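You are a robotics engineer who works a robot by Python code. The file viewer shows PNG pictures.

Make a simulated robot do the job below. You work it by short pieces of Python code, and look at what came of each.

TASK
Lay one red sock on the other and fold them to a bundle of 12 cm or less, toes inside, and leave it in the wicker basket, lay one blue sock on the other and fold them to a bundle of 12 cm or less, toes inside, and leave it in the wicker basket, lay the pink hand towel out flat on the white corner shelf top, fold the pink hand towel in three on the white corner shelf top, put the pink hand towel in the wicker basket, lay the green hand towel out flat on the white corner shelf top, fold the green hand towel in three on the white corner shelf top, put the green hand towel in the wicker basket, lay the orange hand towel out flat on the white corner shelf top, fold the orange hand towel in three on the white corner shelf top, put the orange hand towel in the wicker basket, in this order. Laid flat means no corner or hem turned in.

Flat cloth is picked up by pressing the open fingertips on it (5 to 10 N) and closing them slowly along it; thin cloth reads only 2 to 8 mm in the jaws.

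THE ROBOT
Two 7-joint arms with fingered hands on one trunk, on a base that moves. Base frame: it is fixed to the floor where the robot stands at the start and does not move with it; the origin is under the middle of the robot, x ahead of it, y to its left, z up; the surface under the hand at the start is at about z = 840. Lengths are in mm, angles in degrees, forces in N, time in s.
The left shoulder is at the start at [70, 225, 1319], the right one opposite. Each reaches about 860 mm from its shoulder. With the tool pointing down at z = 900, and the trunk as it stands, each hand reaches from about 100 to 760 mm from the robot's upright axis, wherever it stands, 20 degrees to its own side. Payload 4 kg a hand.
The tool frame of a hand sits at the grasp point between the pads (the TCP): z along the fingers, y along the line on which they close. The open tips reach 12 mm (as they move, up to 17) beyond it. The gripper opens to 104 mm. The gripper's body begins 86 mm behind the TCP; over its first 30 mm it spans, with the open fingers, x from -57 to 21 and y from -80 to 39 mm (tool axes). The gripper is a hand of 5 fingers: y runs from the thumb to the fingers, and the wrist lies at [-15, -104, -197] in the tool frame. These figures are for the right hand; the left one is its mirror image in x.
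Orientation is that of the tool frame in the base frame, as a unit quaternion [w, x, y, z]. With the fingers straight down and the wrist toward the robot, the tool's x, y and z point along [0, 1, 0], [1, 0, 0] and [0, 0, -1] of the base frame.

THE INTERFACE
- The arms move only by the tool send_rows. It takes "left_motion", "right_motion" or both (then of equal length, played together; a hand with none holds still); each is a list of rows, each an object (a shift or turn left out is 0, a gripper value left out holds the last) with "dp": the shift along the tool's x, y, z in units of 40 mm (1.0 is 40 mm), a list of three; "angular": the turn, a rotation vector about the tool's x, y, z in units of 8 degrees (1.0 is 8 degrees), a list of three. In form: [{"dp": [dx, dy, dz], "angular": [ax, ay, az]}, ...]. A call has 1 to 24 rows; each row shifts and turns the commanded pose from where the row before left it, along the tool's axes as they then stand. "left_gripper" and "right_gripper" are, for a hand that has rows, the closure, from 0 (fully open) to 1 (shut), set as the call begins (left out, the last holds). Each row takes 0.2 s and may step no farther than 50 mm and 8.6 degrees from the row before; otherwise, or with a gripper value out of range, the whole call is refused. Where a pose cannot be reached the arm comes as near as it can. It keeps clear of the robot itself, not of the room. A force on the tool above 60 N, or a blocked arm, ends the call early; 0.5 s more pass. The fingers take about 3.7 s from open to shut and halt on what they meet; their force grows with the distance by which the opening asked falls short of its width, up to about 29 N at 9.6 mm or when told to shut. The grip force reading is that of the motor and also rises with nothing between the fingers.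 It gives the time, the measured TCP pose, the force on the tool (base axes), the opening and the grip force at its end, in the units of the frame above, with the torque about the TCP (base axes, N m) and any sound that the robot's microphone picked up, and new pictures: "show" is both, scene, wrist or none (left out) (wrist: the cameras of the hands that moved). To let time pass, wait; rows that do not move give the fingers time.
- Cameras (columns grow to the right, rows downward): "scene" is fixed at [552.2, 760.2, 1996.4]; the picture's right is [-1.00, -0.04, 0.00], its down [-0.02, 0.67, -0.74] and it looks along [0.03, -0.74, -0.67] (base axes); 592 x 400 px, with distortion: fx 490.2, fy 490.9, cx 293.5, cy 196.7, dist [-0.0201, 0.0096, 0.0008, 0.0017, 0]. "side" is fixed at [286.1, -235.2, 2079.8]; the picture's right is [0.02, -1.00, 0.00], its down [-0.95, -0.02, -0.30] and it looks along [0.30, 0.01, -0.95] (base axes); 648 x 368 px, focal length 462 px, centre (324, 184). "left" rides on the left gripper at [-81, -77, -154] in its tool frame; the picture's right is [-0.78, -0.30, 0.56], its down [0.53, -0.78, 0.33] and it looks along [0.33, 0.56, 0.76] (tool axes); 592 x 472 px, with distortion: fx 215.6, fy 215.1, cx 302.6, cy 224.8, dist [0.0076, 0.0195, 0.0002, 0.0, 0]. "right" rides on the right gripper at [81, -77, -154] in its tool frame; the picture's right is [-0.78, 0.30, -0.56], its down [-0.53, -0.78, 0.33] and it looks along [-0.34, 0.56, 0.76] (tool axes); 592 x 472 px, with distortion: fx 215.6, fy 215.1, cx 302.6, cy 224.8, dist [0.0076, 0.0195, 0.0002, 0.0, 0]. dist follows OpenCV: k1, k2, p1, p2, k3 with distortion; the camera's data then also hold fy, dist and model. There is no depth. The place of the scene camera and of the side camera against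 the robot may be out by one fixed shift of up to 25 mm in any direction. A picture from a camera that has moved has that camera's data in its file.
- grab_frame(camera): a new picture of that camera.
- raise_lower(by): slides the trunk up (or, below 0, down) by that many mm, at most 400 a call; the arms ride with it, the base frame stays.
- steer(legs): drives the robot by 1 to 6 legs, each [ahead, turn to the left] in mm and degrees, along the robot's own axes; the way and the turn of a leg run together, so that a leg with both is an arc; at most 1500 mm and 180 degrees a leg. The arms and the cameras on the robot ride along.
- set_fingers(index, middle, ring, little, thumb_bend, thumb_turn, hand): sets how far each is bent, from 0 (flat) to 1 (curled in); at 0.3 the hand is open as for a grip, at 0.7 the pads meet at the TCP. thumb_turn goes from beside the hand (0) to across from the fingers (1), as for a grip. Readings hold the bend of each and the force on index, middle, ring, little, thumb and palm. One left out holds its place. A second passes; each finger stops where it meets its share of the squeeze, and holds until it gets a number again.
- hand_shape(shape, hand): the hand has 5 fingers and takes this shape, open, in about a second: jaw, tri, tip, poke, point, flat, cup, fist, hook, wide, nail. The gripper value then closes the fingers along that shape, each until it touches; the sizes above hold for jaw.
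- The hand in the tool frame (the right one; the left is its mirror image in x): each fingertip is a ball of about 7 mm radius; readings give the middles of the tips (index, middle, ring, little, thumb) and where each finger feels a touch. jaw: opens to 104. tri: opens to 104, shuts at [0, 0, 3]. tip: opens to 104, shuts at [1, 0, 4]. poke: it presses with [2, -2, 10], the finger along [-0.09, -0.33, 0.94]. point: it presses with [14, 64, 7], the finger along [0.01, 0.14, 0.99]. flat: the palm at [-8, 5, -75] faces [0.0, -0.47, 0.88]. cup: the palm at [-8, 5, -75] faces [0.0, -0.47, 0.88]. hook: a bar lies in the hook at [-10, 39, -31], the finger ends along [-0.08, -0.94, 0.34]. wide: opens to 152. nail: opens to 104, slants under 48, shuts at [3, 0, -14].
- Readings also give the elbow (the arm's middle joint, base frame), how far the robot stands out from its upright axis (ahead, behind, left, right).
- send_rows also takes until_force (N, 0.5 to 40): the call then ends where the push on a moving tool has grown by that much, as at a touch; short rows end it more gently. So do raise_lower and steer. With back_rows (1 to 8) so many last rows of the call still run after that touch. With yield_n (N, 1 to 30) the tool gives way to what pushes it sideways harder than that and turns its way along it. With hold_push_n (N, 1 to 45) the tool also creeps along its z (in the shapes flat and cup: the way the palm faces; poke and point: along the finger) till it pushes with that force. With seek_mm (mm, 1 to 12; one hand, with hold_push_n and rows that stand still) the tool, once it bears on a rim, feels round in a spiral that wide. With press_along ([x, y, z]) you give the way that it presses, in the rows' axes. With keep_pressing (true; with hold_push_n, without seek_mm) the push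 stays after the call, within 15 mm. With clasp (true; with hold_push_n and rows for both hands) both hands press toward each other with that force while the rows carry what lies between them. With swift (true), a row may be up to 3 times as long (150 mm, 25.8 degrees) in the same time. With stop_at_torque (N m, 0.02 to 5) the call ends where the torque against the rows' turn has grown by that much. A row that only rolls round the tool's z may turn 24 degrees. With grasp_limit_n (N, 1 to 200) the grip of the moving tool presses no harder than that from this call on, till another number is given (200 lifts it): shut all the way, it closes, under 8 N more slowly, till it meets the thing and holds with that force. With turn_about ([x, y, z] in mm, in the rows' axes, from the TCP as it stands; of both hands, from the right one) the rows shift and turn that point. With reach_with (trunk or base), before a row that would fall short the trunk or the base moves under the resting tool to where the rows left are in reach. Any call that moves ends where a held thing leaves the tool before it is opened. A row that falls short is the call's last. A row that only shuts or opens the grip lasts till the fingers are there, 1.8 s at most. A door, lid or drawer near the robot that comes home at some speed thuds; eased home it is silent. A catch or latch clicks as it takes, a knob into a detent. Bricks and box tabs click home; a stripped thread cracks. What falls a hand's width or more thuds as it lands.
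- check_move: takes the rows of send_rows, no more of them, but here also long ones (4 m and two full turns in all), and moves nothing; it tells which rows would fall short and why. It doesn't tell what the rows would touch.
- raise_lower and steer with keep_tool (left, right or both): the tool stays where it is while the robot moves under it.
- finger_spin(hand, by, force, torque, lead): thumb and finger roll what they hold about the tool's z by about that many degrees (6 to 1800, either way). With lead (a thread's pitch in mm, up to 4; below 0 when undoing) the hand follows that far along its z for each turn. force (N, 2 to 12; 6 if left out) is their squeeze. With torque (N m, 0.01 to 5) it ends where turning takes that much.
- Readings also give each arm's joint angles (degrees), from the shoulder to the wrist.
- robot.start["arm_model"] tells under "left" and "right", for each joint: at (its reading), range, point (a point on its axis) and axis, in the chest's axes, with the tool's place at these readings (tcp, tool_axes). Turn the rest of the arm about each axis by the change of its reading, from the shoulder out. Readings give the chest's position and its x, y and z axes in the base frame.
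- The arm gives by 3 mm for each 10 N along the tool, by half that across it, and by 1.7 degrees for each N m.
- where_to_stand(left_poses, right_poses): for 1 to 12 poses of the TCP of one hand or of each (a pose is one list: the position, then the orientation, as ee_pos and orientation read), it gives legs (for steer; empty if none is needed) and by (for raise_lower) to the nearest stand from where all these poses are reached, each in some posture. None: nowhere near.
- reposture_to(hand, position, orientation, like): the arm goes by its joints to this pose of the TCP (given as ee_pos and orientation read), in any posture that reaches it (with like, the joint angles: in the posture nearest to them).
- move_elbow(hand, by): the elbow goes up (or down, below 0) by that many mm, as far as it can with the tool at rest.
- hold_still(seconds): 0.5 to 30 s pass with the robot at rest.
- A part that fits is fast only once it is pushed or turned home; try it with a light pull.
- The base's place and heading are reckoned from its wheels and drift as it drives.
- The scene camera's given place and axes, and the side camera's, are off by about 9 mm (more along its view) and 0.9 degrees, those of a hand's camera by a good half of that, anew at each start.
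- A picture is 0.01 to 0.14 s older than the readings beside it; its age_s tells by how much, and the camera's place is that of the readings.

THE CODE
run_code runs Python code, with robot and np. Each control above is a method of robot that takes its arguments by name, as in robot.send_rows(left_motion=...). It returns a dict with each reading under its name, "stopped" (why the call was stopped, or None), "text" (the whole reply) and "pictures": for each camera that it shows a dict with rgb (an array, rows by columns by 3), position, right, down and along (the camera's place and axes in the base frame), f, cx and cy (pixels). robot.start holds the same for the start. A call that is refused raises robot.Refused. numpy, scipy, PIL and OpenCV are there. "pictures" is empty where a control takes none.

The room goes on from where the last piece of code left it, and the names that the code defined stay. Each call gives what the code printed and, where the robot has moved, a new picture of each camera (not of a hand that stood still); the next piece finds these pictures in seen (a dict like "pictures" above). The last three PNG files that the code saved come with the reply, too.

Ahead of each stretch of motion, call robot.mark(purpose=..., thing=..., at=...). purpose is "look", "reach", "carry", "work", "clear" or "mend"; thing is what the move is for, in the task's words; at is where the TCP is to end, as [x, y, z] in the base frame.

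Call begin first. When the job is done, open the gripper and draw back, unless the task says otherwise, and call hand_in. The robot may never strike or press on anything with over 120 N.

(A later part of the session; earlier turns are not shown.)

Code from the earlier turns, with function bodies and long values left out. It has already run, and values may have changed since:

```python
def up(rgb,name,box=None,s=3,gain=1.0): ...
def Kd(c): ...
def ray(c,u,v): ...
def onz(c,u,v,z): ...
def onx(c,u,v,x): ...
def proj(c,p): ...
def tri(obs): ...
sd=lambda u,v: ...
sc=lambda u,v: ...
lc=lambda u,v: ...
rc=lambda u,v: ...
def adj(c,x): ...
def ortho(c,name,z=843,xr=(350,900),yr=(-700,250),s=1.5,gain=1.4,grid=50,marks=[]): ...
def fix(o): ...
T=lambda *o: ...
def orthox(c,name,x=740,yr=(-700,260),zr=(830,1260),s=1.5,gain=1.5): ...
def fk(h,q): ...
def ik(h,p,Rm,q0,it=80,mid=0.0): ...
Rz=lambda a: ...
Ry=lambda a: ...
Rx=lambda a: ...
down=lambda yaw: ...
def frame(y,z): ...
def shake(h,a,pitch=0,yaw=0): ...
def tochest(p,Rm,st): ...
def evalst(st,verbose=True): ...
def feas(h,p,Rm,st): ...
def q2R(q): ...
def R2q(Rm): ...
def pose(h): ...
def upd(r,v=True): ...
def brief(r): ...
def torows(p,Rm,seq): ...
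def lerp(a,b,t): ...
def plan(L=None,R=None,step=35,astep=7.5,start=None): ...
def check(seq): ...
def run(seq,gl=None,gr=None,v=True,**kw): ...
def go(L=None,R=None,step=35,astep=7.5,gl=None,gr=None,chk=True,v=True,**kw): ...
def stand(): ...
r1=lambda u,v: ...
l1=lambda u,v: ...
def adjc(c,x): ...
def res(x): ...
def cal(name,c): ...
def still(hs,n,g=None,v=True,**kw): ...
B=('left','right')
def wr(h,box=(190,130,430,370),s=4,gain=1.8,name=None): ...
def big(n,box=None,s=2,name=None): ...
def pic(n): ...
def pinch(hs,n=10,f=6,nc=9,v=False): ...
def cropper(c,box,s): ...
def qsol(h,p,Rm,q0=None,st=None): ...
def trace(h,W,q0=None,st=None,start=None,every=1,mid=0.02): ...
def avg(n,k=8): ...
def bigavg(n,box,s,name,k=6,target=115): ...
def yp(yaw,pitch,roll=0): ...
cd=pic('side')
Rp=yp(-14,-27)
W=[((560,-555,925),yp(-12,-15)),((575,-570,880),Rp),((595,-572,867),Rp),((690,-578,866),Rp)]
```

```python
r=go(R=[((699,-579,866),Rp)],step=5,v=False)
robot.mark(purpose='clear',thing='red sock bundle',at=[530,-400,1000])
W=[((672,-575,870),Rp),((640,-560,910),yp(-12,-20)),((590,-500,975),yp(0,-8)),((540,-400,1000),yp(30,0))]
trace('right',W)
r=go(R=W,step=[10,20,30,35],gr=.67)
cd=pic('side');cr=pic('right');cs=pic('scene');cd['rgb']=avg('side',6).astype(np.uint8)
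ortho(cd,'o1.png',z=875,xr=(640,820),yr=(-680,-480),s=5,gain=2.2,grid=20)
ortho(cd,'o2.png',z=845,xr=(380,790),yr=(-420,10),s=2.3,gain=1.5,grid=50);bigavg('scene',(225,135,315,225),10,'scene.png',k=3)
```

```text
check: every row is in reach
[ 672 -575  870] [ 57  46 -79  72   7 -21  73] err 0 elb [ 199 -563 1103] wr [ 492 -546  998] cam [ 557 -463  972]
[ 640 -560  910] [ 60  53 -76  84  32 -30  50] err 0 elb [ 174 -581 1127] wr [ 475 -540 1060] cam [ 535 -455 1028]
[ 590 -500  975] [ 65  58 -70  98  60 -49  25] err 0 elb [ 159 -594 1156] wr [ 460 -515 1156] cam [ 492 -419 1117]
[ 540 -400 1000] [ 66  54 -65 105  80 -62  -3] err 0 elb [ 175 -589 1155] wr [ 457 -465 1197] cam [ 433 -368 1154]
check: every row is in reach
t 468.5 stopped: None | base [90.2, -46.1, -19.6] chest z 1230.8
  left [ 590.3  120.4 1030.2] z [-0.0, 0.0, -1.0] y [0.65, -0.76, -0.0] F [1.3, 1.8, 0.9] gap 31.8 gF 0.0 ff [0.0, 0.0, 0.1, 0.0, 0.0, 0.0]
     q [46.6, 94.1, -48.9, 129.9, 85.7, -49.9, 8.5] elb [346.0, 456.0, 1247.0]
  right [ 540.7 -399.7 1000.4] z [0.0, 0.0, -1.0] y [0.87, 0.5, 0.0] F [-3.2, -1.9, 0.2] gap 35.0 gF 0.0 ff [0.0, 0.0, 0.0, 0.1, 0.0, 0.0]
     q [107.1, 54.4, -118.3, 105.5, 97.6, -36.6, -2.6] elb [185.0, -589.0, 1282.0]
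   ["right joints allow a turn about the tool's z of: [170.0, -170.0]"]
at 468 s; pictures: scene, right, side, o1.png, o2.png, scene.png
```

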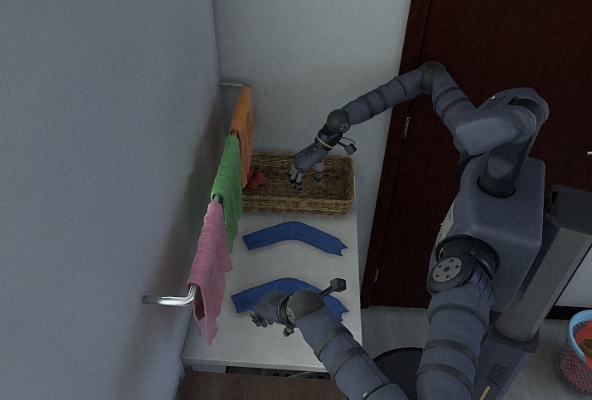

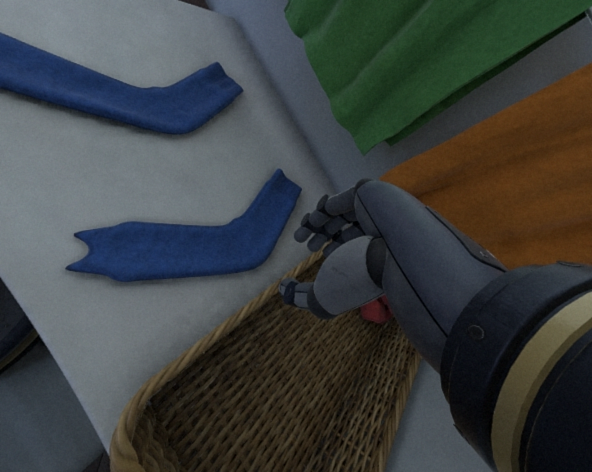

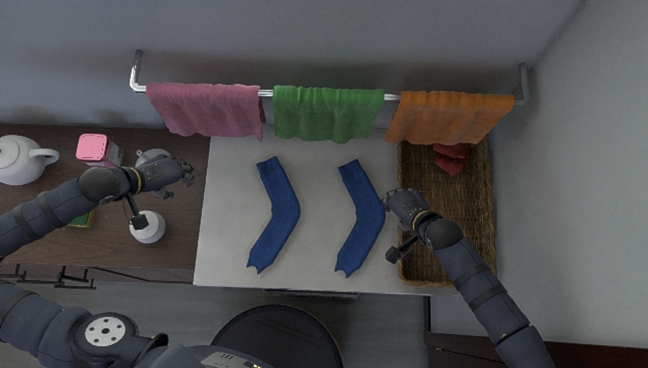

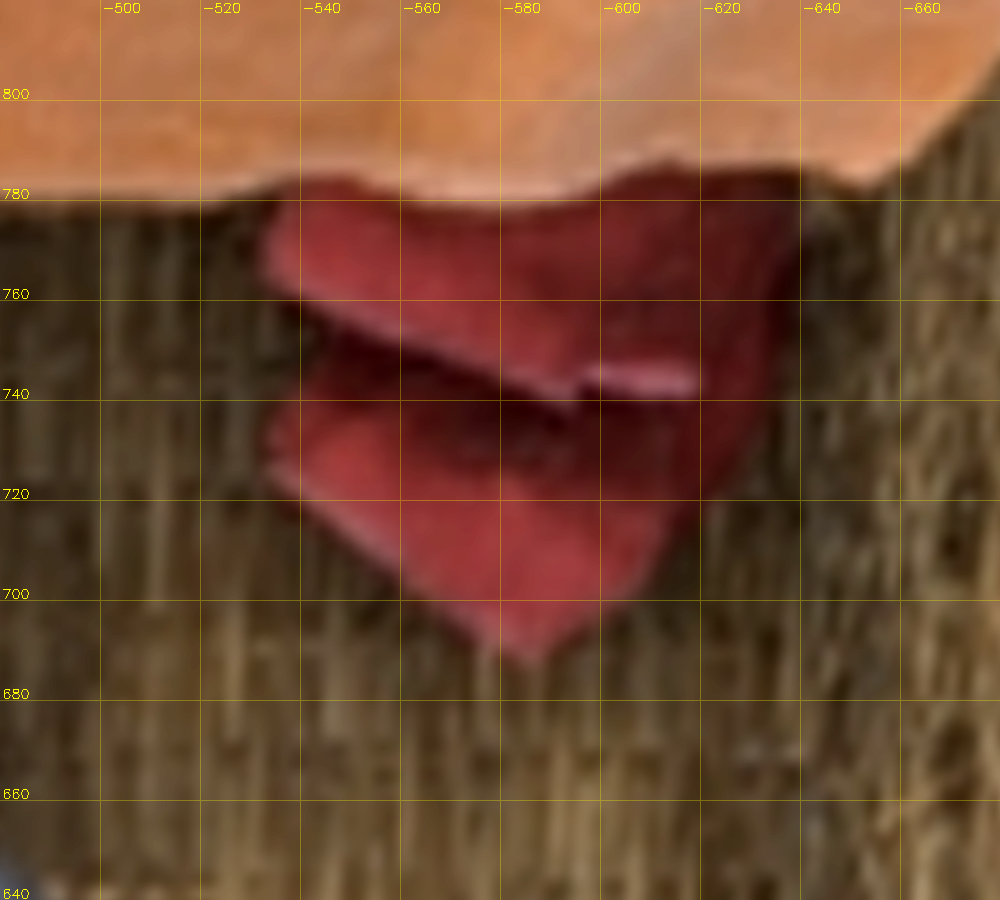

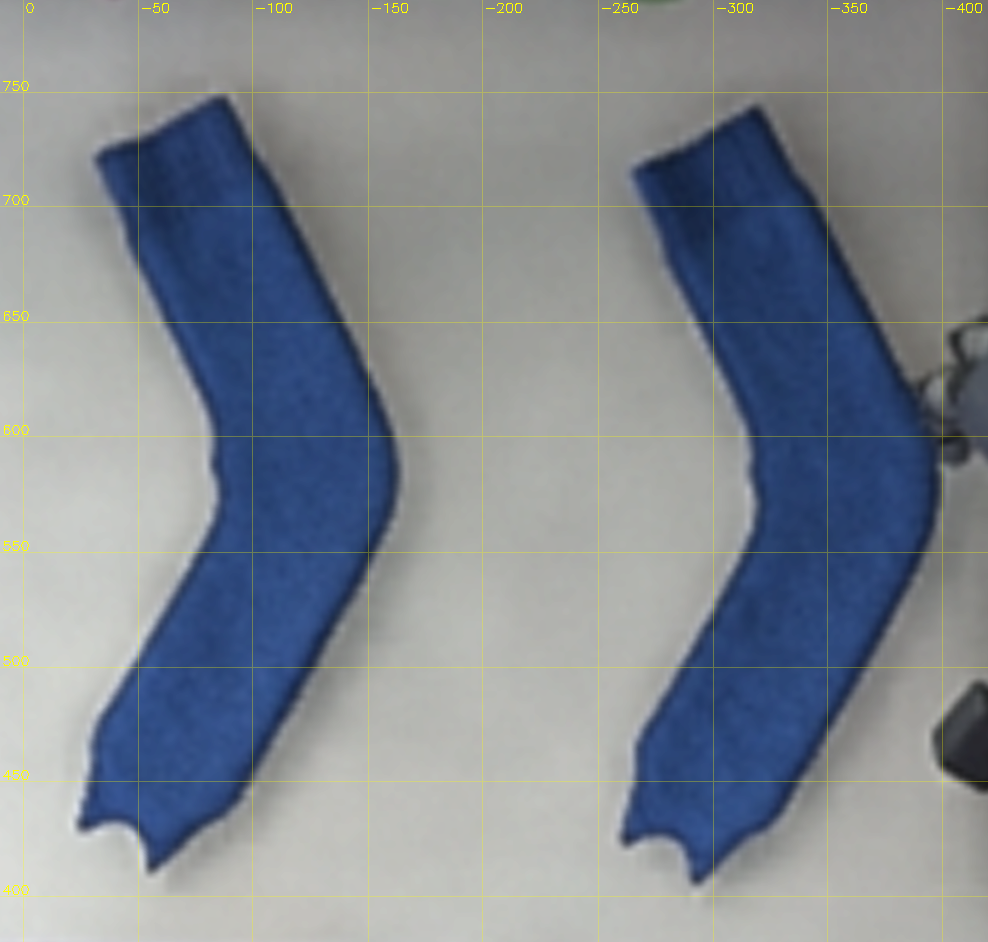

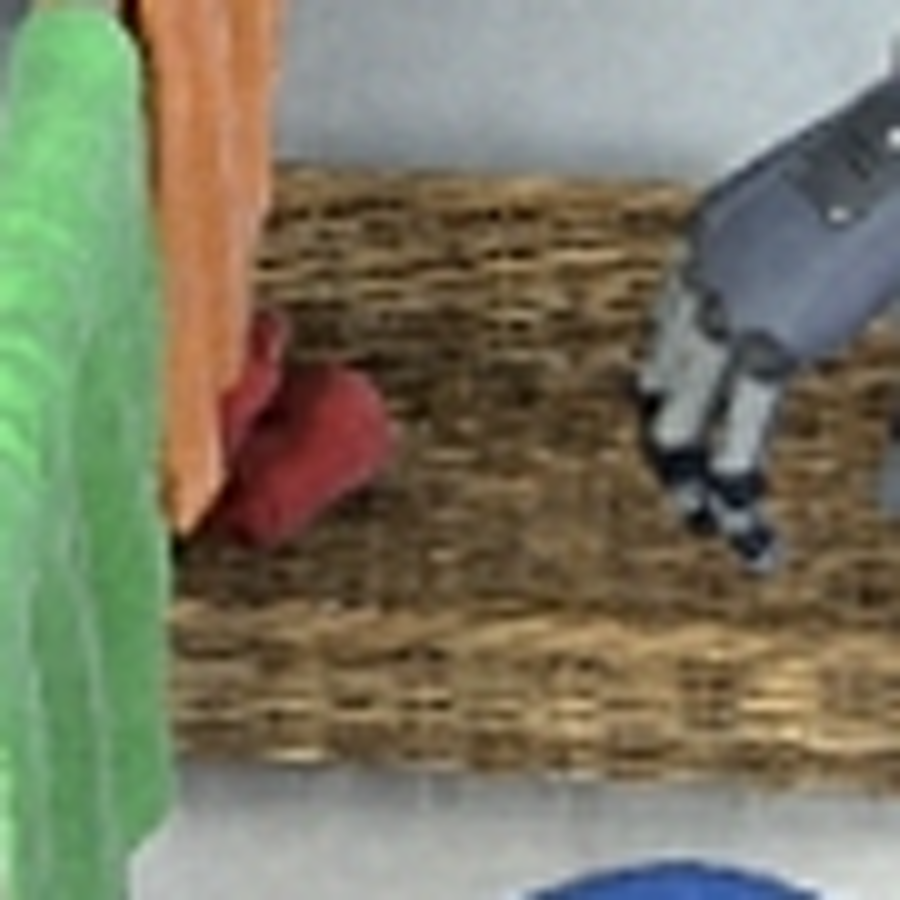

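```python
u=proj(cd,np.array([[744,-619,875.],[739,-593,875],[765,-533,875],[688,-586,875],[725,-533,875]]))
for uv,sc in zip(u,[(252,166.5),(252.5,173),(245,184),(264.5,178.5),(251.5,189.5)]): print(tri([(cd,*uv),(cs,*sc)]))
```

```text
(array([ 738.2, -613.5,  894.9]), [1.8, 1.8])
(array([ 735.7, -590.4,  884.7]), [0.4, 0.4])
(array([ 757.9, -529.6,  886.4]), [2.3, 2.3])
(array([ 693.3, -590.3,  860.8]), [0.5, 0.5])
(array([ 735. , -539.2,  851.1]), [1.0, 1.0])
at 468 s; pictures: none, as the robot has not moved
```

```python
Lw=[((670,-200,960),down(-61)),((696,-308,870),down(-61)),((675,-290,942),down(-61)),((675,-130,942),down(-61)),((701,-75,865),down(-61))]
Rw=[((470,-330,930),down(60)),((453,-297,870),down(63)),((440,-280,942),down(63)),((440,-120,942),down(63)),((458,-62,865),down(63))]
print('left');trace('left',Lw);print('right');trace('right',Rw);check(plan(L=Lw,R=Rw))
for z in (1231,1320):
    st=(90.2,-46.1,-19.6,z);print('chest',z)
    print(' L toe flap');trace('left',Lw+[((600,-40,950),yp(-40,0)),((440,-48,900),yp(-27,0)),((440,-48,856),yp(-27,0)),((490,-72,925),yp(-27,25)),((580,-118,880),yp(-27,50))],st=st)
    print(' R toe flap');trace('right',Rw+[((450,-60,920),yp(20,0)),((440,-48,856),yp(-10,0)),((490,-72,925),yp(-15,25)),((580,-118,880),yp(-20,50))],st=st)
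```

```text
left
[ 670 -200  960] [ 61  28 -62  92  56 -67  14] err 0 elb [ 530  186 1096] wr [ 633 -102 1157] cam [ 562 -172 1114]
[ 696 -308  870] [ 61   7 -67  59  52 -53   5] err 0 elb [ 514   66 1078] wr [ 659 -210 1067] cam [ 588 -280 1024]
[ 675 -290  942] [ 65  13 -66  75  53 -63  13] err 0 elb [ 531   98 1099] wr [ 638 -192 1139] cam [ 567 -262 1096]
[ 675 -130  942] [ 58  40 -62  98  61 -62  10] err 0 elb [ 515  251 1099] wr [ 638  -32 1139] cam [ 567 -102 1096]
[701 -75 865] [ 49  44 -60  91  63 -52  -3] err 0 elb [ 489  280 1075] wr [ 664   23 1062] cam [ 593  -47 1019]
right
[ 470 -330  930] [ 71  56 -85 111  95 -50 -32] err 0 elb [ 171 -593 1167] wr [ 431 -428 1127] cam [ 361 -356 1084]
[ 453 -297  870] [ 53  52 -75 112  83 -52 -32] err 0 elb [ 167 -574 1104] wr [ 419 -396 1067] cam [ 346 -329 1024]
[ 440 -280  942] [ 55  52 -66 121  83 -62 -23] err 0 elb [ 168 -577 1113] wr [ 406 -379 1139] cam [ 333 -312 1096]
[ 440 -120  942] [ 57  27 -74 122  61 -67   5] err 0 elb [ 277 -494 1071] wr [ 406 -219 1139] cam [ 333 -152 1096]
[458 -62 865] [ 50  17 -81 110  50 -62   4] err 0 elb [ 289 -439 1028] wr [ 424 -161 1062] cam [ 351  -94 1019]
check: every row is in reach
chest 1231
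 L toe flap
[ 670 -200  960] [ 61  28 -62  92  56 -67  14] err 0 elb [ 530  186 1096] wr [ 633 -102 1157] cam [ 562 -172 1114]
[ 696 -308  870] [ 61   7 -67  59  52 -53   5] err 0 elb [ 514   66 1078] wr [ 659 -210 1067] cam [ 588 -280 1024]
[ 675 -290  942] [ 65  13 -66  75  53 -63  13] err 0 elb [ 531   98 1099] wr [ 638 -192 1139] cam [ 567 -262 1096]
[ 675 -130  942] [ 58  40 -62  98  61 -62  10] err 0 elb [ 514  251 1099] wr [ 638  -32 1139] cam [ 567 -102 1096]
[701 -75 865] [ 49  44 -60  91  63 -52  -3] err 0 elb [ 489  280 1075] wr [ 664   23 1062] cam [ 593  -47 1019]
[600 -40 950] [ 46  55 -56 126  44 -72  43] err 0 elb [ 463  338 1100] wr [ 530   38 1147] cam [ 489  -53 1104]
[440 -48 900] [ 29  45 -70 142   8 -98  71] err 45 elb [ 425  306 1018] wr [ 354   13 1097] cam [ 335  -85 1054]
[440 -48 856] [ 18  44 -65 141   0 -90  66] err 37 elb [384 316 994] wr [ 354   13 1053] cam [ 335  -85 1010]
[490 -72 925] [  49   37  -62  125   53 -103   65] err 0 elb [ 495  244 1060] wr [ 487  -54 1147] cam [ 449 -142 1097]
[ 580 -118  880] [ 67  22 -79  74  78 -96  44] err 0 elb [ 541  142 1114] wr [ 662 -143 1086] cam [ 604 -221 1038]
 R toe flap
[ 470 -330  930] [ 71  56 -85 111  95 -50 -32] err 0 elb [ 171 -593 1168] wr [ 431 -428 1127] cam [ 361 -356 1084]
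[ 453 -297  870] [ 53  52 -75 112  83 -52 -32] err 0 elb [ 167 -574 1104] wr [ 419 -396 1067] cam [ 346 -329 1024]
[ 440 -280  942] [ 55  52 -66 121  83 -62 -23] err 0 elb [ 168 -577 1113] wr [ 406 -379 1139] cam [ 333 -312 1096]
[ 440 -120  942] [ 57  27 -74 122  61 -67   5] err 0 elb [ 277 -494 1071] wr [ 406 -219 1139] cam [ 333 -152 1096]
[458 -62 865] [ 50  17 -81 110  50 -62   4] err 0 elb [ 288 -439 1028] wr [ 424 -161 1062] cam [ 351  -94 1019]
[450 -60 920] [ 47   9 -79 122  21 -92  54] err 0 elb [ 297 -394 1008] wr [ 357 -110 1117] cam [ 350  -10 1074]
[440 -48 856] [  32    1  -82  112   -4 -105   73] err 0 elb [ 252 -327  952] wr [ 335  -45 1053] cam [ 378   45 1010]
[490 -72 925] [  52   -2  -68   98   39 -111   75] err 0 elb [ 340 -339 1034] wr [ 475  -84 1147] cam [ 506    7 1097]
[ 580 -118  880] [ 68  -9 -76  47  73 -95  54] err 0 elb [ 387 -318 1113] wr [ 654 -161 1086] cam [ 672  -65 1038]
chest 1320
 L toe flap
[ 670 -200  960] [ 53  26 -63  86  51 -58  10] err 0 elb [ 508  183 1144] wr [ 633 -102 1157] cam [ 562 -172 1114]
[ 696 -308  870] [ 54   1 -64  44  51 -43  -4] err 0 elb [ 486   40 1135] wr [ 659 -210 1067] cam [ 588 -280 1024]
[ 675 -290  942] [ 55  10 -64  67  47 -55   8] err 0 elb [ 504   89 1141] wr [ 638 -192 1139] cam [ 567 -262 1096]
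[ 675 -130  942] [ 47  36 -59  91  54 -55   4] err 0 elb [ 489  242 1138] wr [ 638  -32 1139] cam [ 567 -102 1096]
[701 -75 865] [ 40  38 -57  80  60 -45 -11] err 0 elb [ 468  258 1119] wr [ 664   23 1062] cam [ 593  -47 1019]
[600 -40 950] [ 29  50 -50 119  32 -65  37] err 0 elb [ 425  331 1129] wr [ 530   38 1147] cam [ 489  -53 1104]
[440 -48 900] [  6  41 -59 134  -6 -82  61] err 0 elb [ 336  321 1062] wr [ 354   13 1097] cam [ 335  -85 1054]
[440 -48 856] [  0  39 -56 127 -10 -73  60] err 0 elb [ 309  320 1052] wr [ 354   13 1053] cam [ 335  -85 1010]
[490 -72 925] [  29   31  -52  118   34 -100   52] err 0 elb [ 427  242 1072] wr [ 487  -54 1147] cam [ 449 -142 1097]
[ 580 -118  880] [ 54  16 -69  63  62 -93  35] err 0 elb [ 506  121 1137] wr [ 662 -143 1086] cam [ 604 -221 1038]
 R toe flap
[ 470 -330  930] [ 61  53 -87 104  90 -43 -38] err 0 elb [ 175 -581 1217] wr [ 431 -428 1127] cam [ 361 -356 1084]
[ 453 -297  870] [ 43  47 -75 101  79 -46 -41] err 0 elb [ 163 -552 1149] wr [ 419 -396 1067] cam [ 346 -329 1024]
[ 440 -280  942] [ 42  49 -66 113  75 -56 -30] err 0 elb [ 153 -559 1156] wr [ 406 -379 1139] cam [ 333 -312 1096]
[ 440 -120  942] [ 41  26 -72 115  51 -64  -5] err 0 elb [ 231 -473 1096] wr [ 406 -219 1139] cam [ 333 -152 1096]
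[458 -62 865] [ 36  15 -76  99  44 -57  -9] err 0 elb [ 239 -411 1061] wr [ 424 -161 1062] cam [ 351  -94 1019]
[450 -60 920] [ 23   9 -70 114   4 -82  37] err 0 elb [ 198 -359 1021] wr [ 357 -110 1117] cam [ 350  -10 1074]
[440 -48 856] [  8  -1 -69 101 -24 -85  58] err 0 elb [ 139 -279  995] wr [ 335  -45 1053] cam [ 378   45 1010]
[490 -72 925] [  27  -10  -54   92    7 -107   52] err 0 elb [ 250 -267 1037] wr [ 475  -84 1147] cam [ 506    7 1097]
[ 580 -118  880] [ 56 -18 -56  28  46 -90  41] err 0 elb [ 368 -260 1158] wr [ 654 -161 1086] cam [ 672  -65 1038]
at 468 s; pictures: scene, side
```

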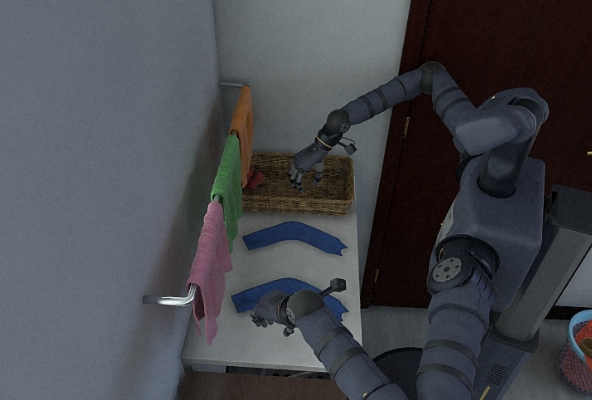

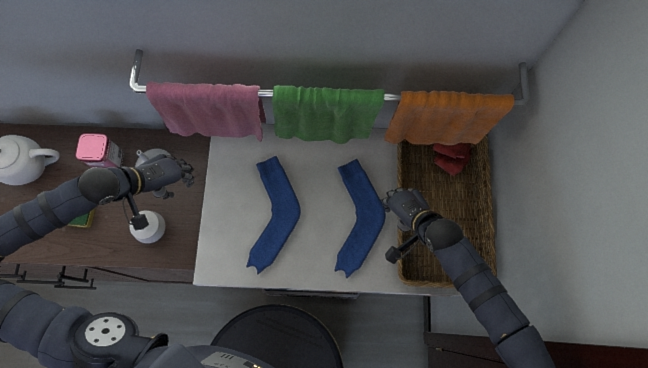

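```python
robot.mark(purpose='reach',thing='blue sock',at=[696,-310,855])
Lw=[((630,-60,1000),down(-55)),((680,-270,925),down(-61)),((696,-310,890),down(-61)),((696,-310,868),down(-61))]
Rw=[((500,-360,975),down(48)),((462,-308,915),down(63)),((453,-297,890),down(63)),((453,-297,868),down(63))]
r=go(L=Lw,R=Rw,step=[40,35,18,11],gl=.67,gr=.67)
wr('left',(160,150,400,380),3,name='l.png');wr('right',(170,150,410,380),3,name='r.png')
```

```text
check: every row is in reach
t 472.7 stopped: None | base [90.2, -46.1, -19.6] chest z 1232.2
  left [ 694.2 -311.4  869.9] z [0.0, -0.0, -1.0] y [0.48, -0.88, 0.0] F [-0.1, 0.1, 0.2] gap 34.9 gF 0.0 ff [0.1, 0.0, 0.1, 0.0, 0.1, 0.1]
     q [60.0, 5.8, -64.8, 58.5, 50.7, -53.7, 4.9] elb [512.0, 63.0, 1074.0]
  right [ 453.4 -297.8  867.3] z [-0.01, 0.0, -1.0] y [0.46, 0.89, 0.0] F [-0.6, -1.6, 1.5] gap 35.0 gF 0.1 ff [0.0, 0.0, 0.0, 0.0, 0.0, 0.1]
     q [88.1, 49.3, -119.4, 111.3, 98.7, -27.9, -33.2] elb [218.0, -580.0, 1215.0]
   ["left joints allow a turn about the tool's z of: [40.0, -80.0]", "right joints allow a turn about the tool's z of: [0.0, -170.0]"]
at 473 s; pictures: scene, right, left, side, l.png, r.png
```

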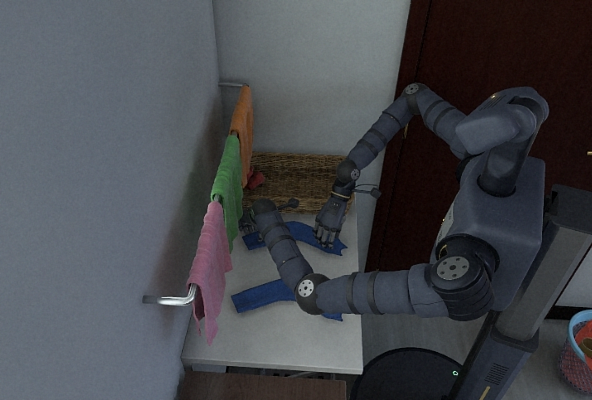

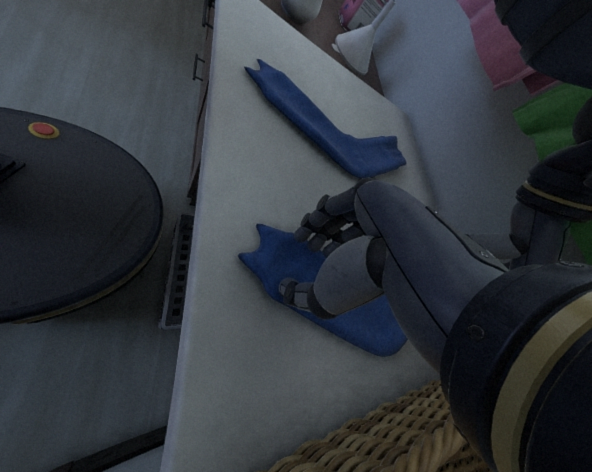

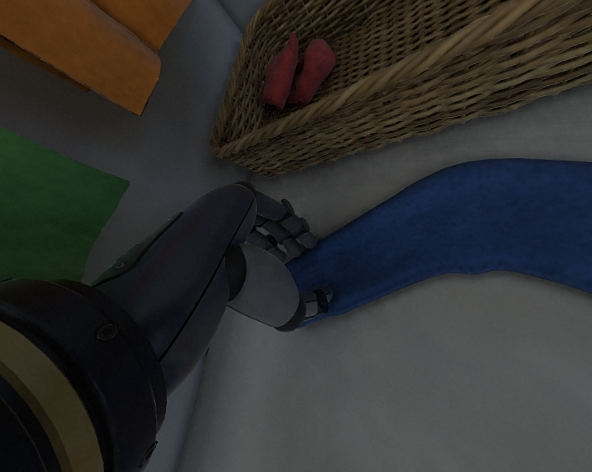

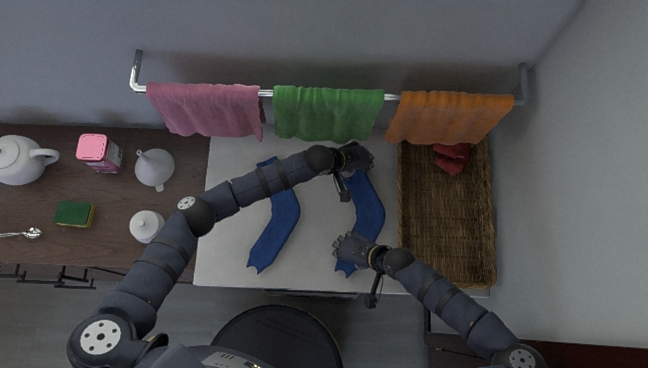

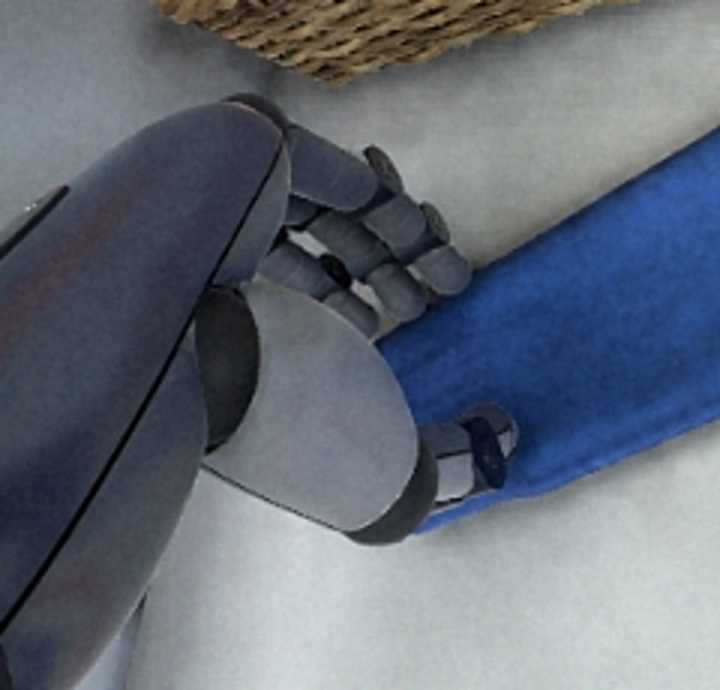

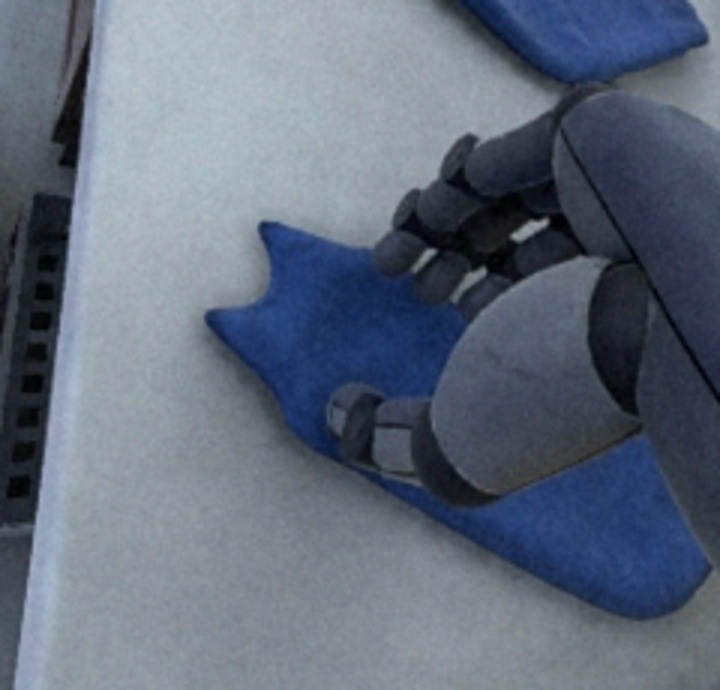

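```python
bigavg('left',(240,20,360,130),8,'redside.png',k=4,target=100)
r=pinch(B,n=10,f=6,nc=9,v=False)
robot.mark(purpose='carry',thing='blue sock',at=[700,-77,864])
Lw=[((692,-308,880),None),((672,-285,945),None),((672,-160,945),None),((685,-122,920),None)]
Rw=[((453,-295,880),None),((436,-272,945),None),((436,-146,945),None),((447,-107,920),None)]
r=go(L=Lw,R=Rw,step=[12,22,28,14])
cd=pic('side');cr=pic('right');cs=pic('scene');cl=pic('left')
big('scene',(215,215,385,335),6,'scene.png');big('right',(100,0,500,300),2.5,'r.png')
```

```text
pressed [([694.5, -311.7, 853.4], [0.9, 1.5, 6.4]), ([452.6, -296.9, 852.5], [0.2, -2.2, 4.9])]
shut [([-7.7, 5.3, 5.1], [11.0, 1.5, 4.7], [-0.7, -7.3, 4.0]), ([6.7, 2.7, 3.5], [-10.7, 3.4, 4.2], [-0.5, -8.1, 4.4])]
check: every row is in reach
t 483.1 stopped: None | base [90.2, -46.1, -19.6] chest z 1230.2
  left [ 685.3 -121.6  917.2] z [0.0, -0.0, -1.0] y [0.48, -0.88, 0.0] F [0.5, 1.1, 1.3] gap 0.0 gF 29.2 ff [0.0, 0.0, 0.1, 0.0, 0.0, 0.0]
     q [52.4, 38.0, -56.9, 95.1, 58.7, -62.1, 4.9] elb [505.0, 251.0, 1074.0]
  right [ 447.3 -107.7  917.4] z [-0.0, 0.0, -1.0] y [0.46, 0.89, -0.0] F [-2.6, -3.2, -2.0] gap 0.0 gF 29.1 ff [0.0, 0.0, 0.0, 0.0, 0.0, 0.1]
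     q [88.6, 23.7, -111.2, 119.5, 62.3, -36.8, 25.1] elb [336.0, -491.0, 1215.0]
   ["left joints allow a turn about the tool's z of: [150.0, -170.0]", "right joints allow a turn about the tool's z of: [140.0, -10.0]"]
at 484 s; pictures: scene, right, left, side, redside.png, scene.png, r.png
```

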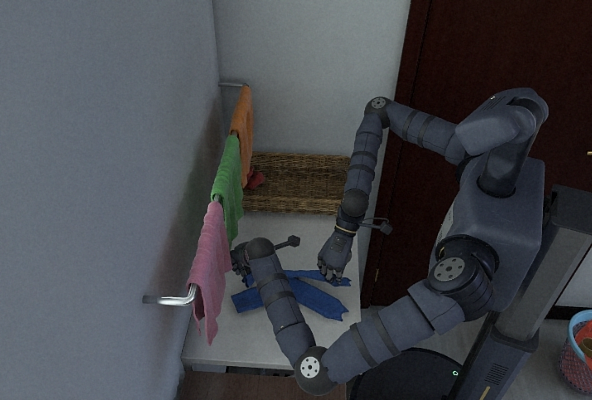

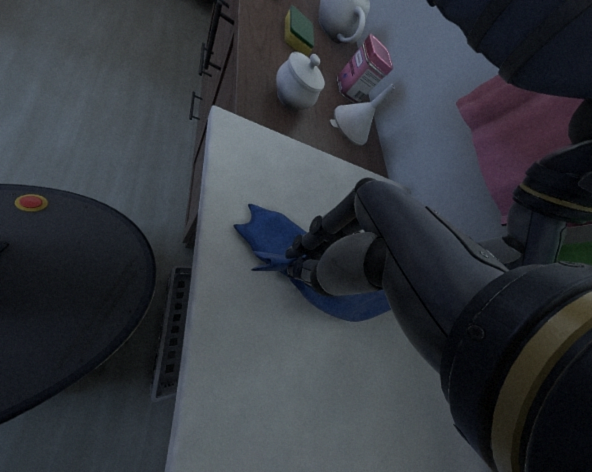

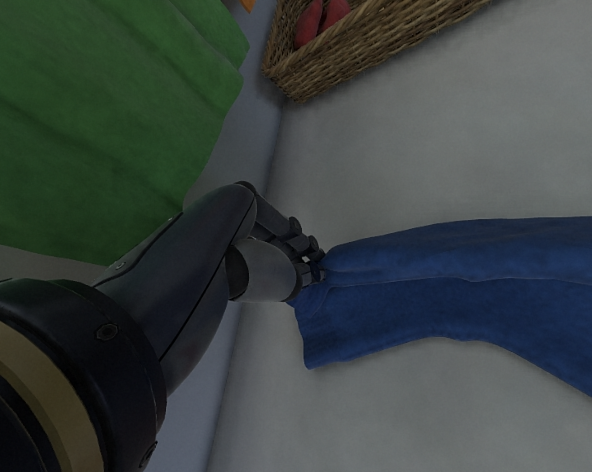

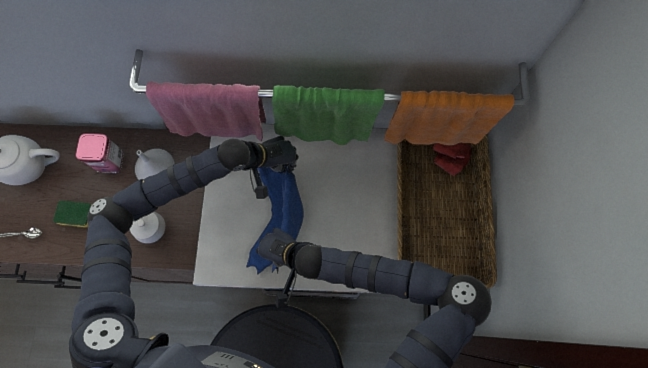

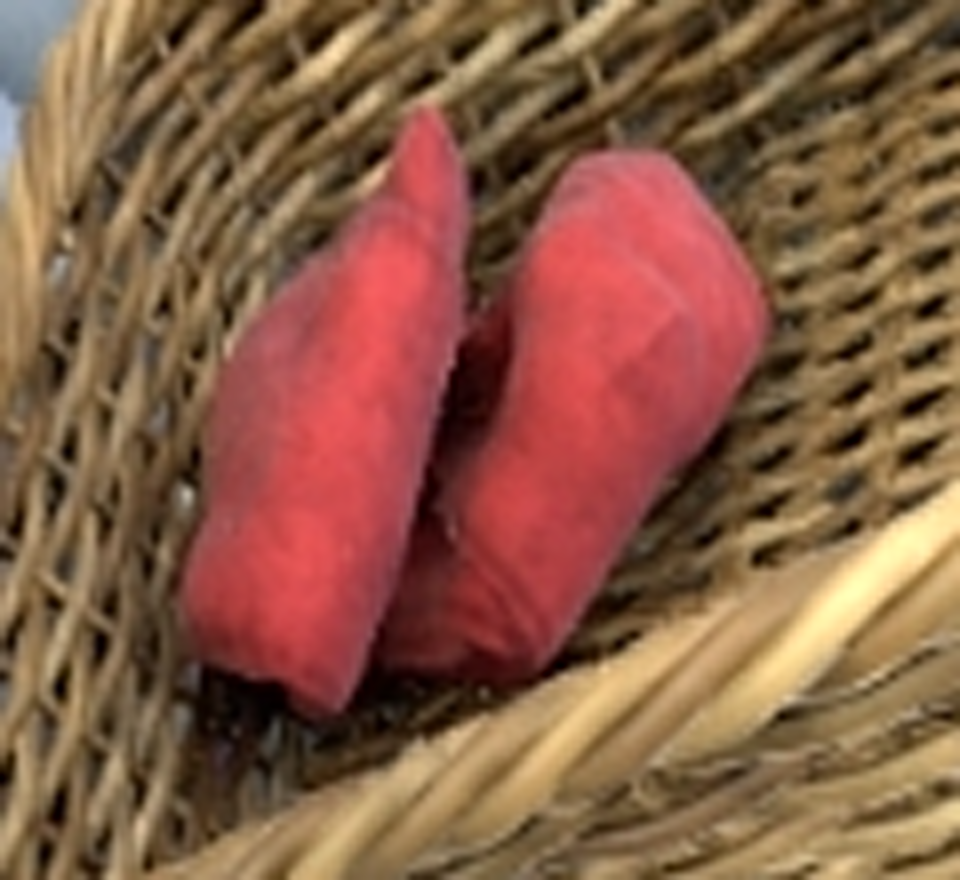

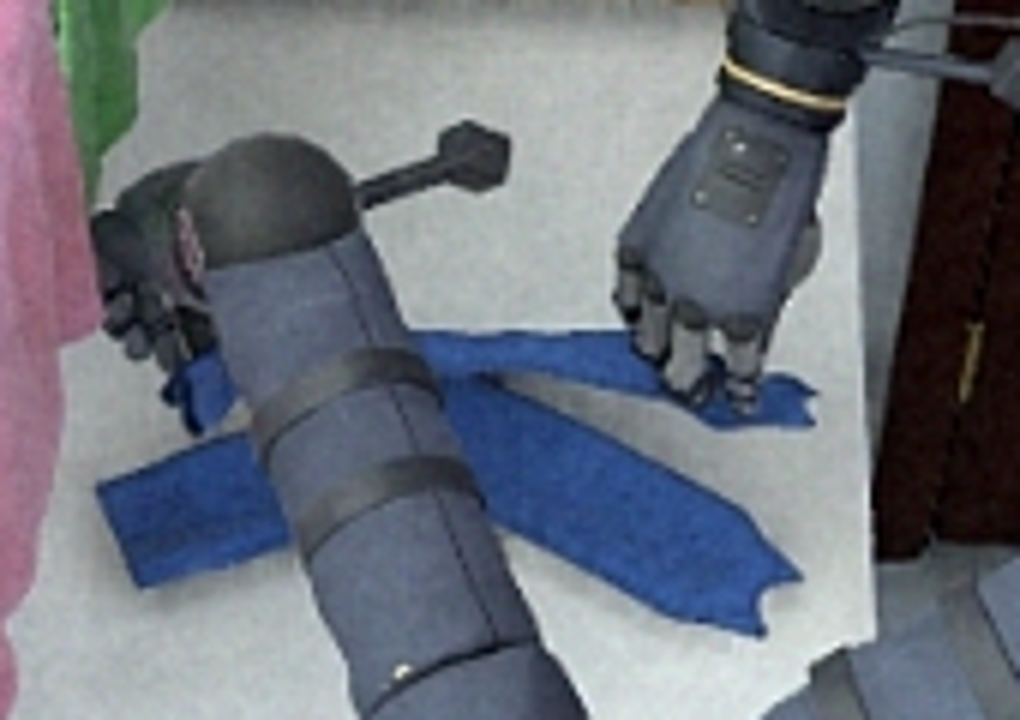

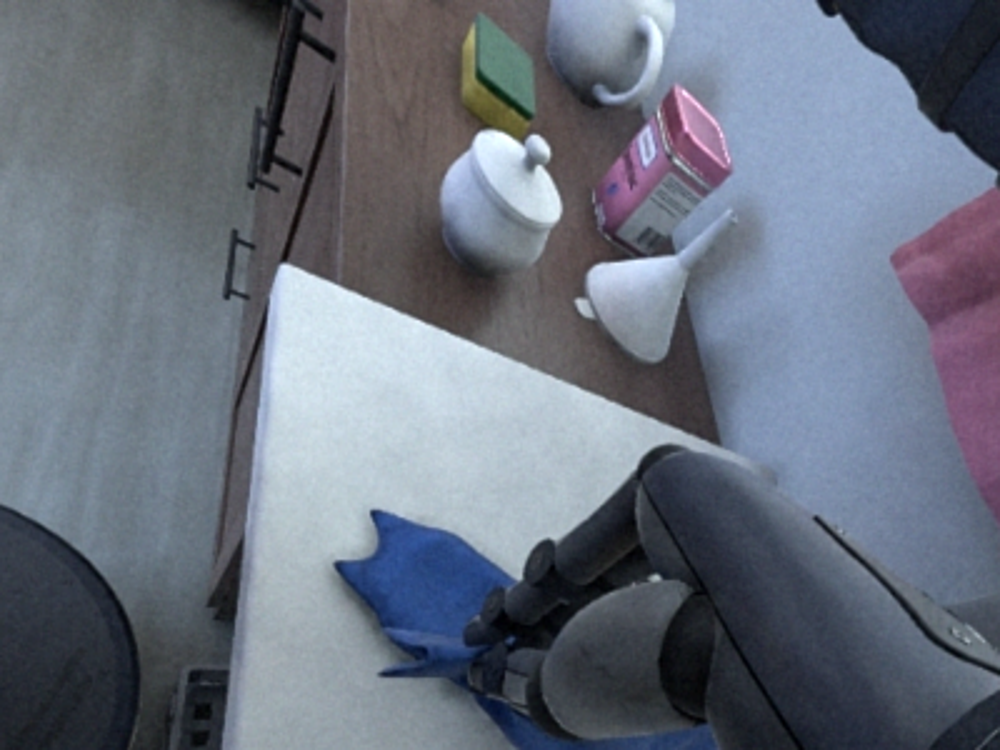

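```python
Lw=[((694,-97,895),None),((699.5,-78,866),None)]
Rw=[((454,-82,895),None),((458,-61,865),None)]
r=go(L=Lw,R=Rw,step=[10,9])
cd=pic('side');cr=pic('right');cs=pic('scene');cl=pic('left')
ortho(cl,'o1.png',z=848,xr=(400,790),yr=(-220,20),s=2.5,gain=1.9,grid=50)
ortho(cr,'o2.png',z=848,xr=(400,790),yr=(-220,20),s=2.5,gain=1.9,grid=50)
ortho(cd,'o3.png',z=848,xr=(400,790),yr=(-220,20),s=2.5,gain=1.6,grid=50)
```

```text
check: every row is in reach
t 485.8 stopped: None | base [90.2, -46.1, -19.6] chest z 1232.0
  left [699.1 -77.7 865.5] z [0.0, -0.0, -1.0] y [0.48, -0.88, 0.0] F [0.9, 0.9, -0.4] gap 0.0 gF 29.2 ff [0.0, 0.0, 0.1, 0.1, 0.0, 0.0]
     q [46.6, 42.1, -56.5, 91.1, 61.3, -54.4, -3.1] elb [486.0, 278.0, 1064.0]
  right [458.4 -61.  864.7] z [-0.0, 0.0, -1.0] y [0.46, 0.89, -0.0] F [1.0, -1.8, -0.2] gap 0.0 gF 28.8 ff [0.0, 0.1, 0.0, 0.0, 0.1, 0.1]
     q [79.9, 14.6, -111.7, 110.3, 53.5, -37.0, 29.4] elb [361.0, -446.0, 1168.0]
   ["left joints allow a turn about the tool's z of: [120.0, -110.0]", "right joints allow a turn about the tool's z of: [150.0, -10.0]"]
at 486 s; pictures: scene, right, left, side, o1.png, o2.png, o3.png
```

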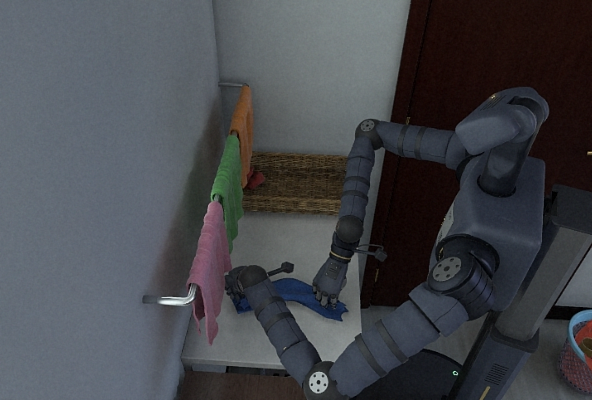

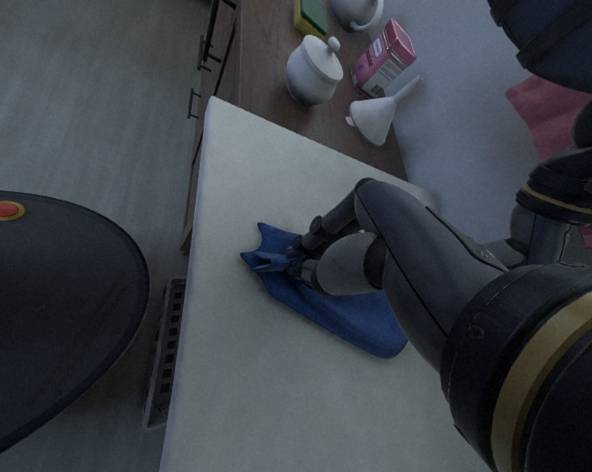

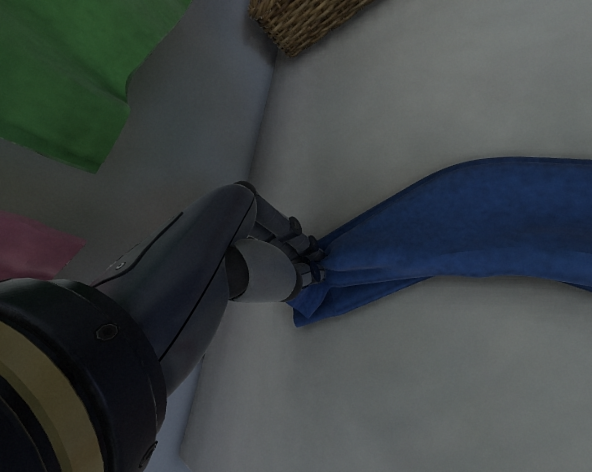

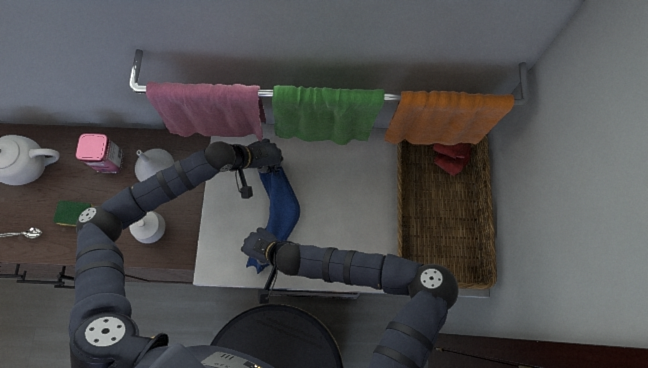

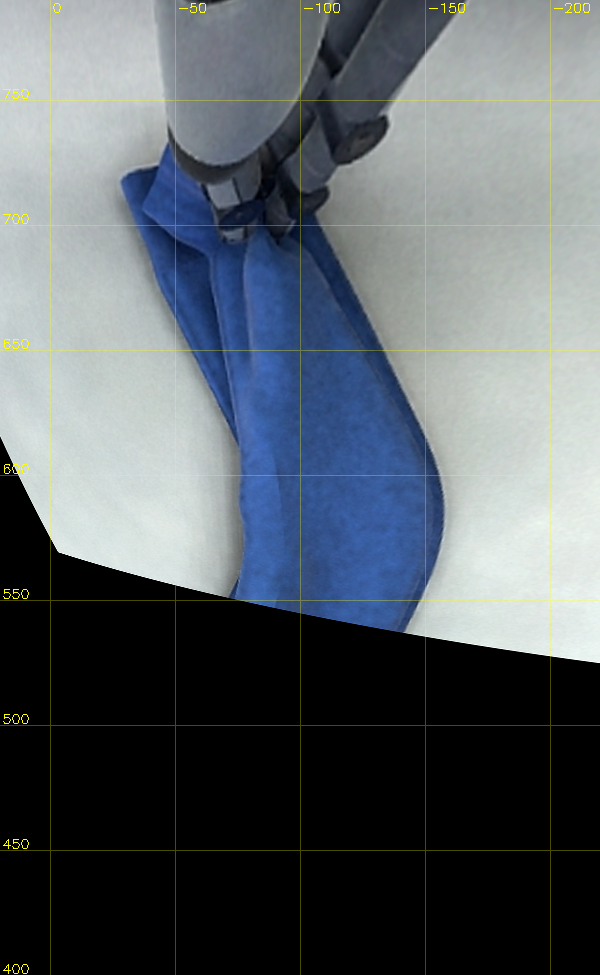

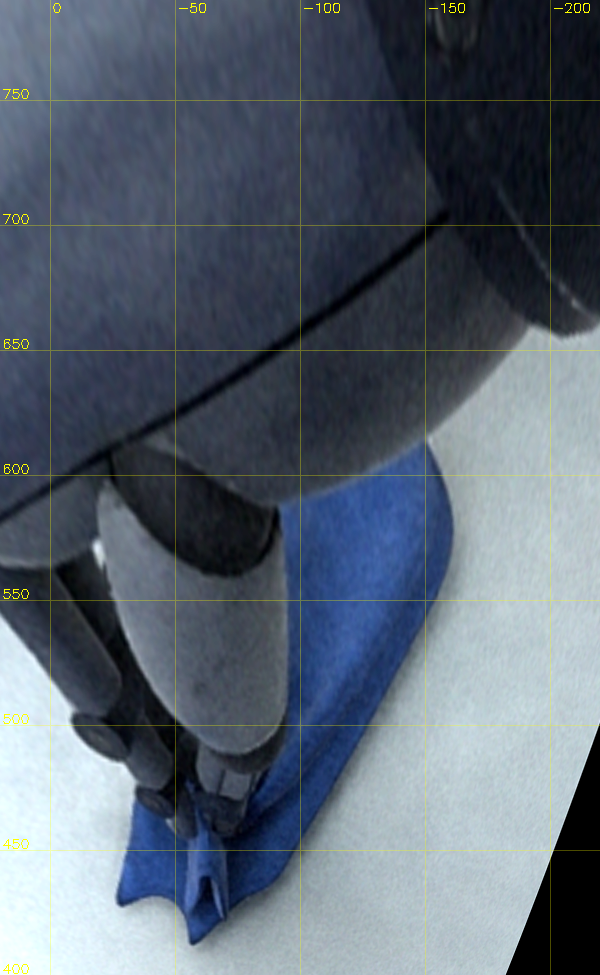

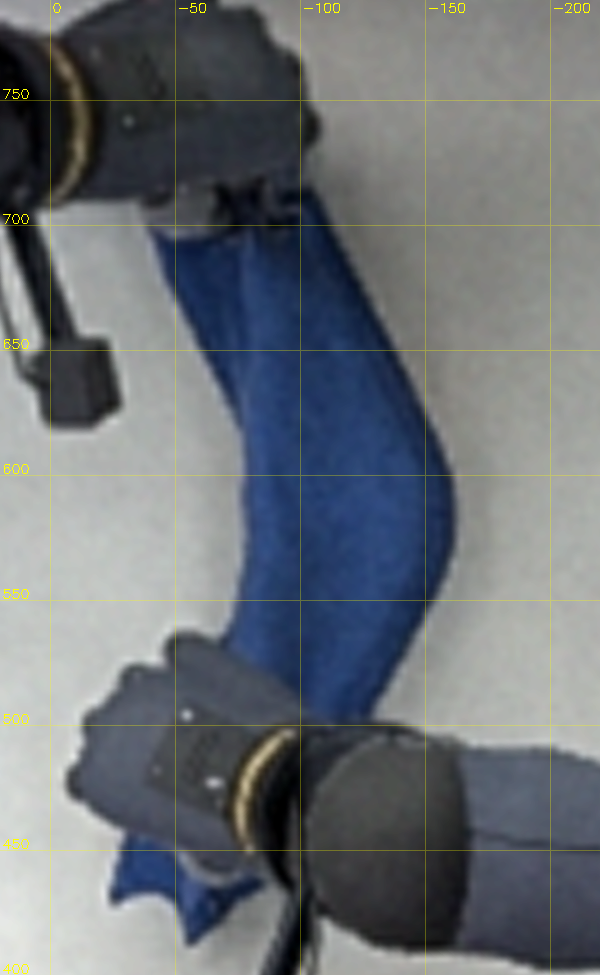

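```python
robot.mark(purpose='clear',thing='blue socks',at=[450,-90,930])
r=go(L=[((700,-78,860),None)],R=[((457,-58,860),None)],step=6,v=False)
r=still(B,5,0.55,v=False)
Lw=[((699,-76,895),None),((660,0,960),down(-58)),((600,110,1000),down(-55))]
Rw=[((457,-58,895),None),((452,-68,915),down(45)),((448,-75,925),down(15))]
r=go(L=Lw,R=Rw,step=[14,30,35])
cd=pic('side');cr=pic('right');cs=pic('scene');cl=pic('left')
ortho(cl,'o1.png',z=850,xr=(390,790),yr=(-220,20),s=2.5,gain=1.6,grid=50)
ortho(cr,'o2.png',z=850,xr=(390,590),yr=(-180,20),s=4,gain=1.9,grid=20)
ortho(cd,'o3.png',z=850,xr=(390,790),yr=(-220,20),s=2.5,gain=1.6,grid=50)
```

```text
check: every row is in reach
check: every row is in reach
t 491.9 stopped: None | base [90.2, -46.1, -19.6] chest z 1230.8
  left [ 600.7  110.2 1000.1] z [-0.0, -0.0, -1.0] y [0.57, -0.82, 0.0] F [0.6, 1.5, 1.0] gap 47.4 gF 0.1 ff [0.1, 0.1, 0.0, 0.0, 0.0, 0.0]
     q [39.5, 89.6, -46.1, 126.0, 85.3, -47.7, 1.0] elb [364.0, 449.0, 1227.0]
  right [447.5 -74.8 924.6] z [0.0, -0.0, -1.0] y [0.97, 0.26, 0.0] F [0.1, -2.6, -0.3] gap 46.8 gF 0.0 ff [0.0, 0.0, 0.1, 0.1, 0.1, 0.0]
     q [73.6, 11.3, -99.9, 125.2, 32.5, -83.8, 83.5] elb [363.0, -426.0, 1135.0]
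   ["left joints allow a turn about the tool's z of: [190.0, -140.0]", "right joints allow a turn about the tool's z of: [90.0, -60.0]"]
at 493 s; pictures: scene, right, left, side, o1.png, o2.png, o3.png
```

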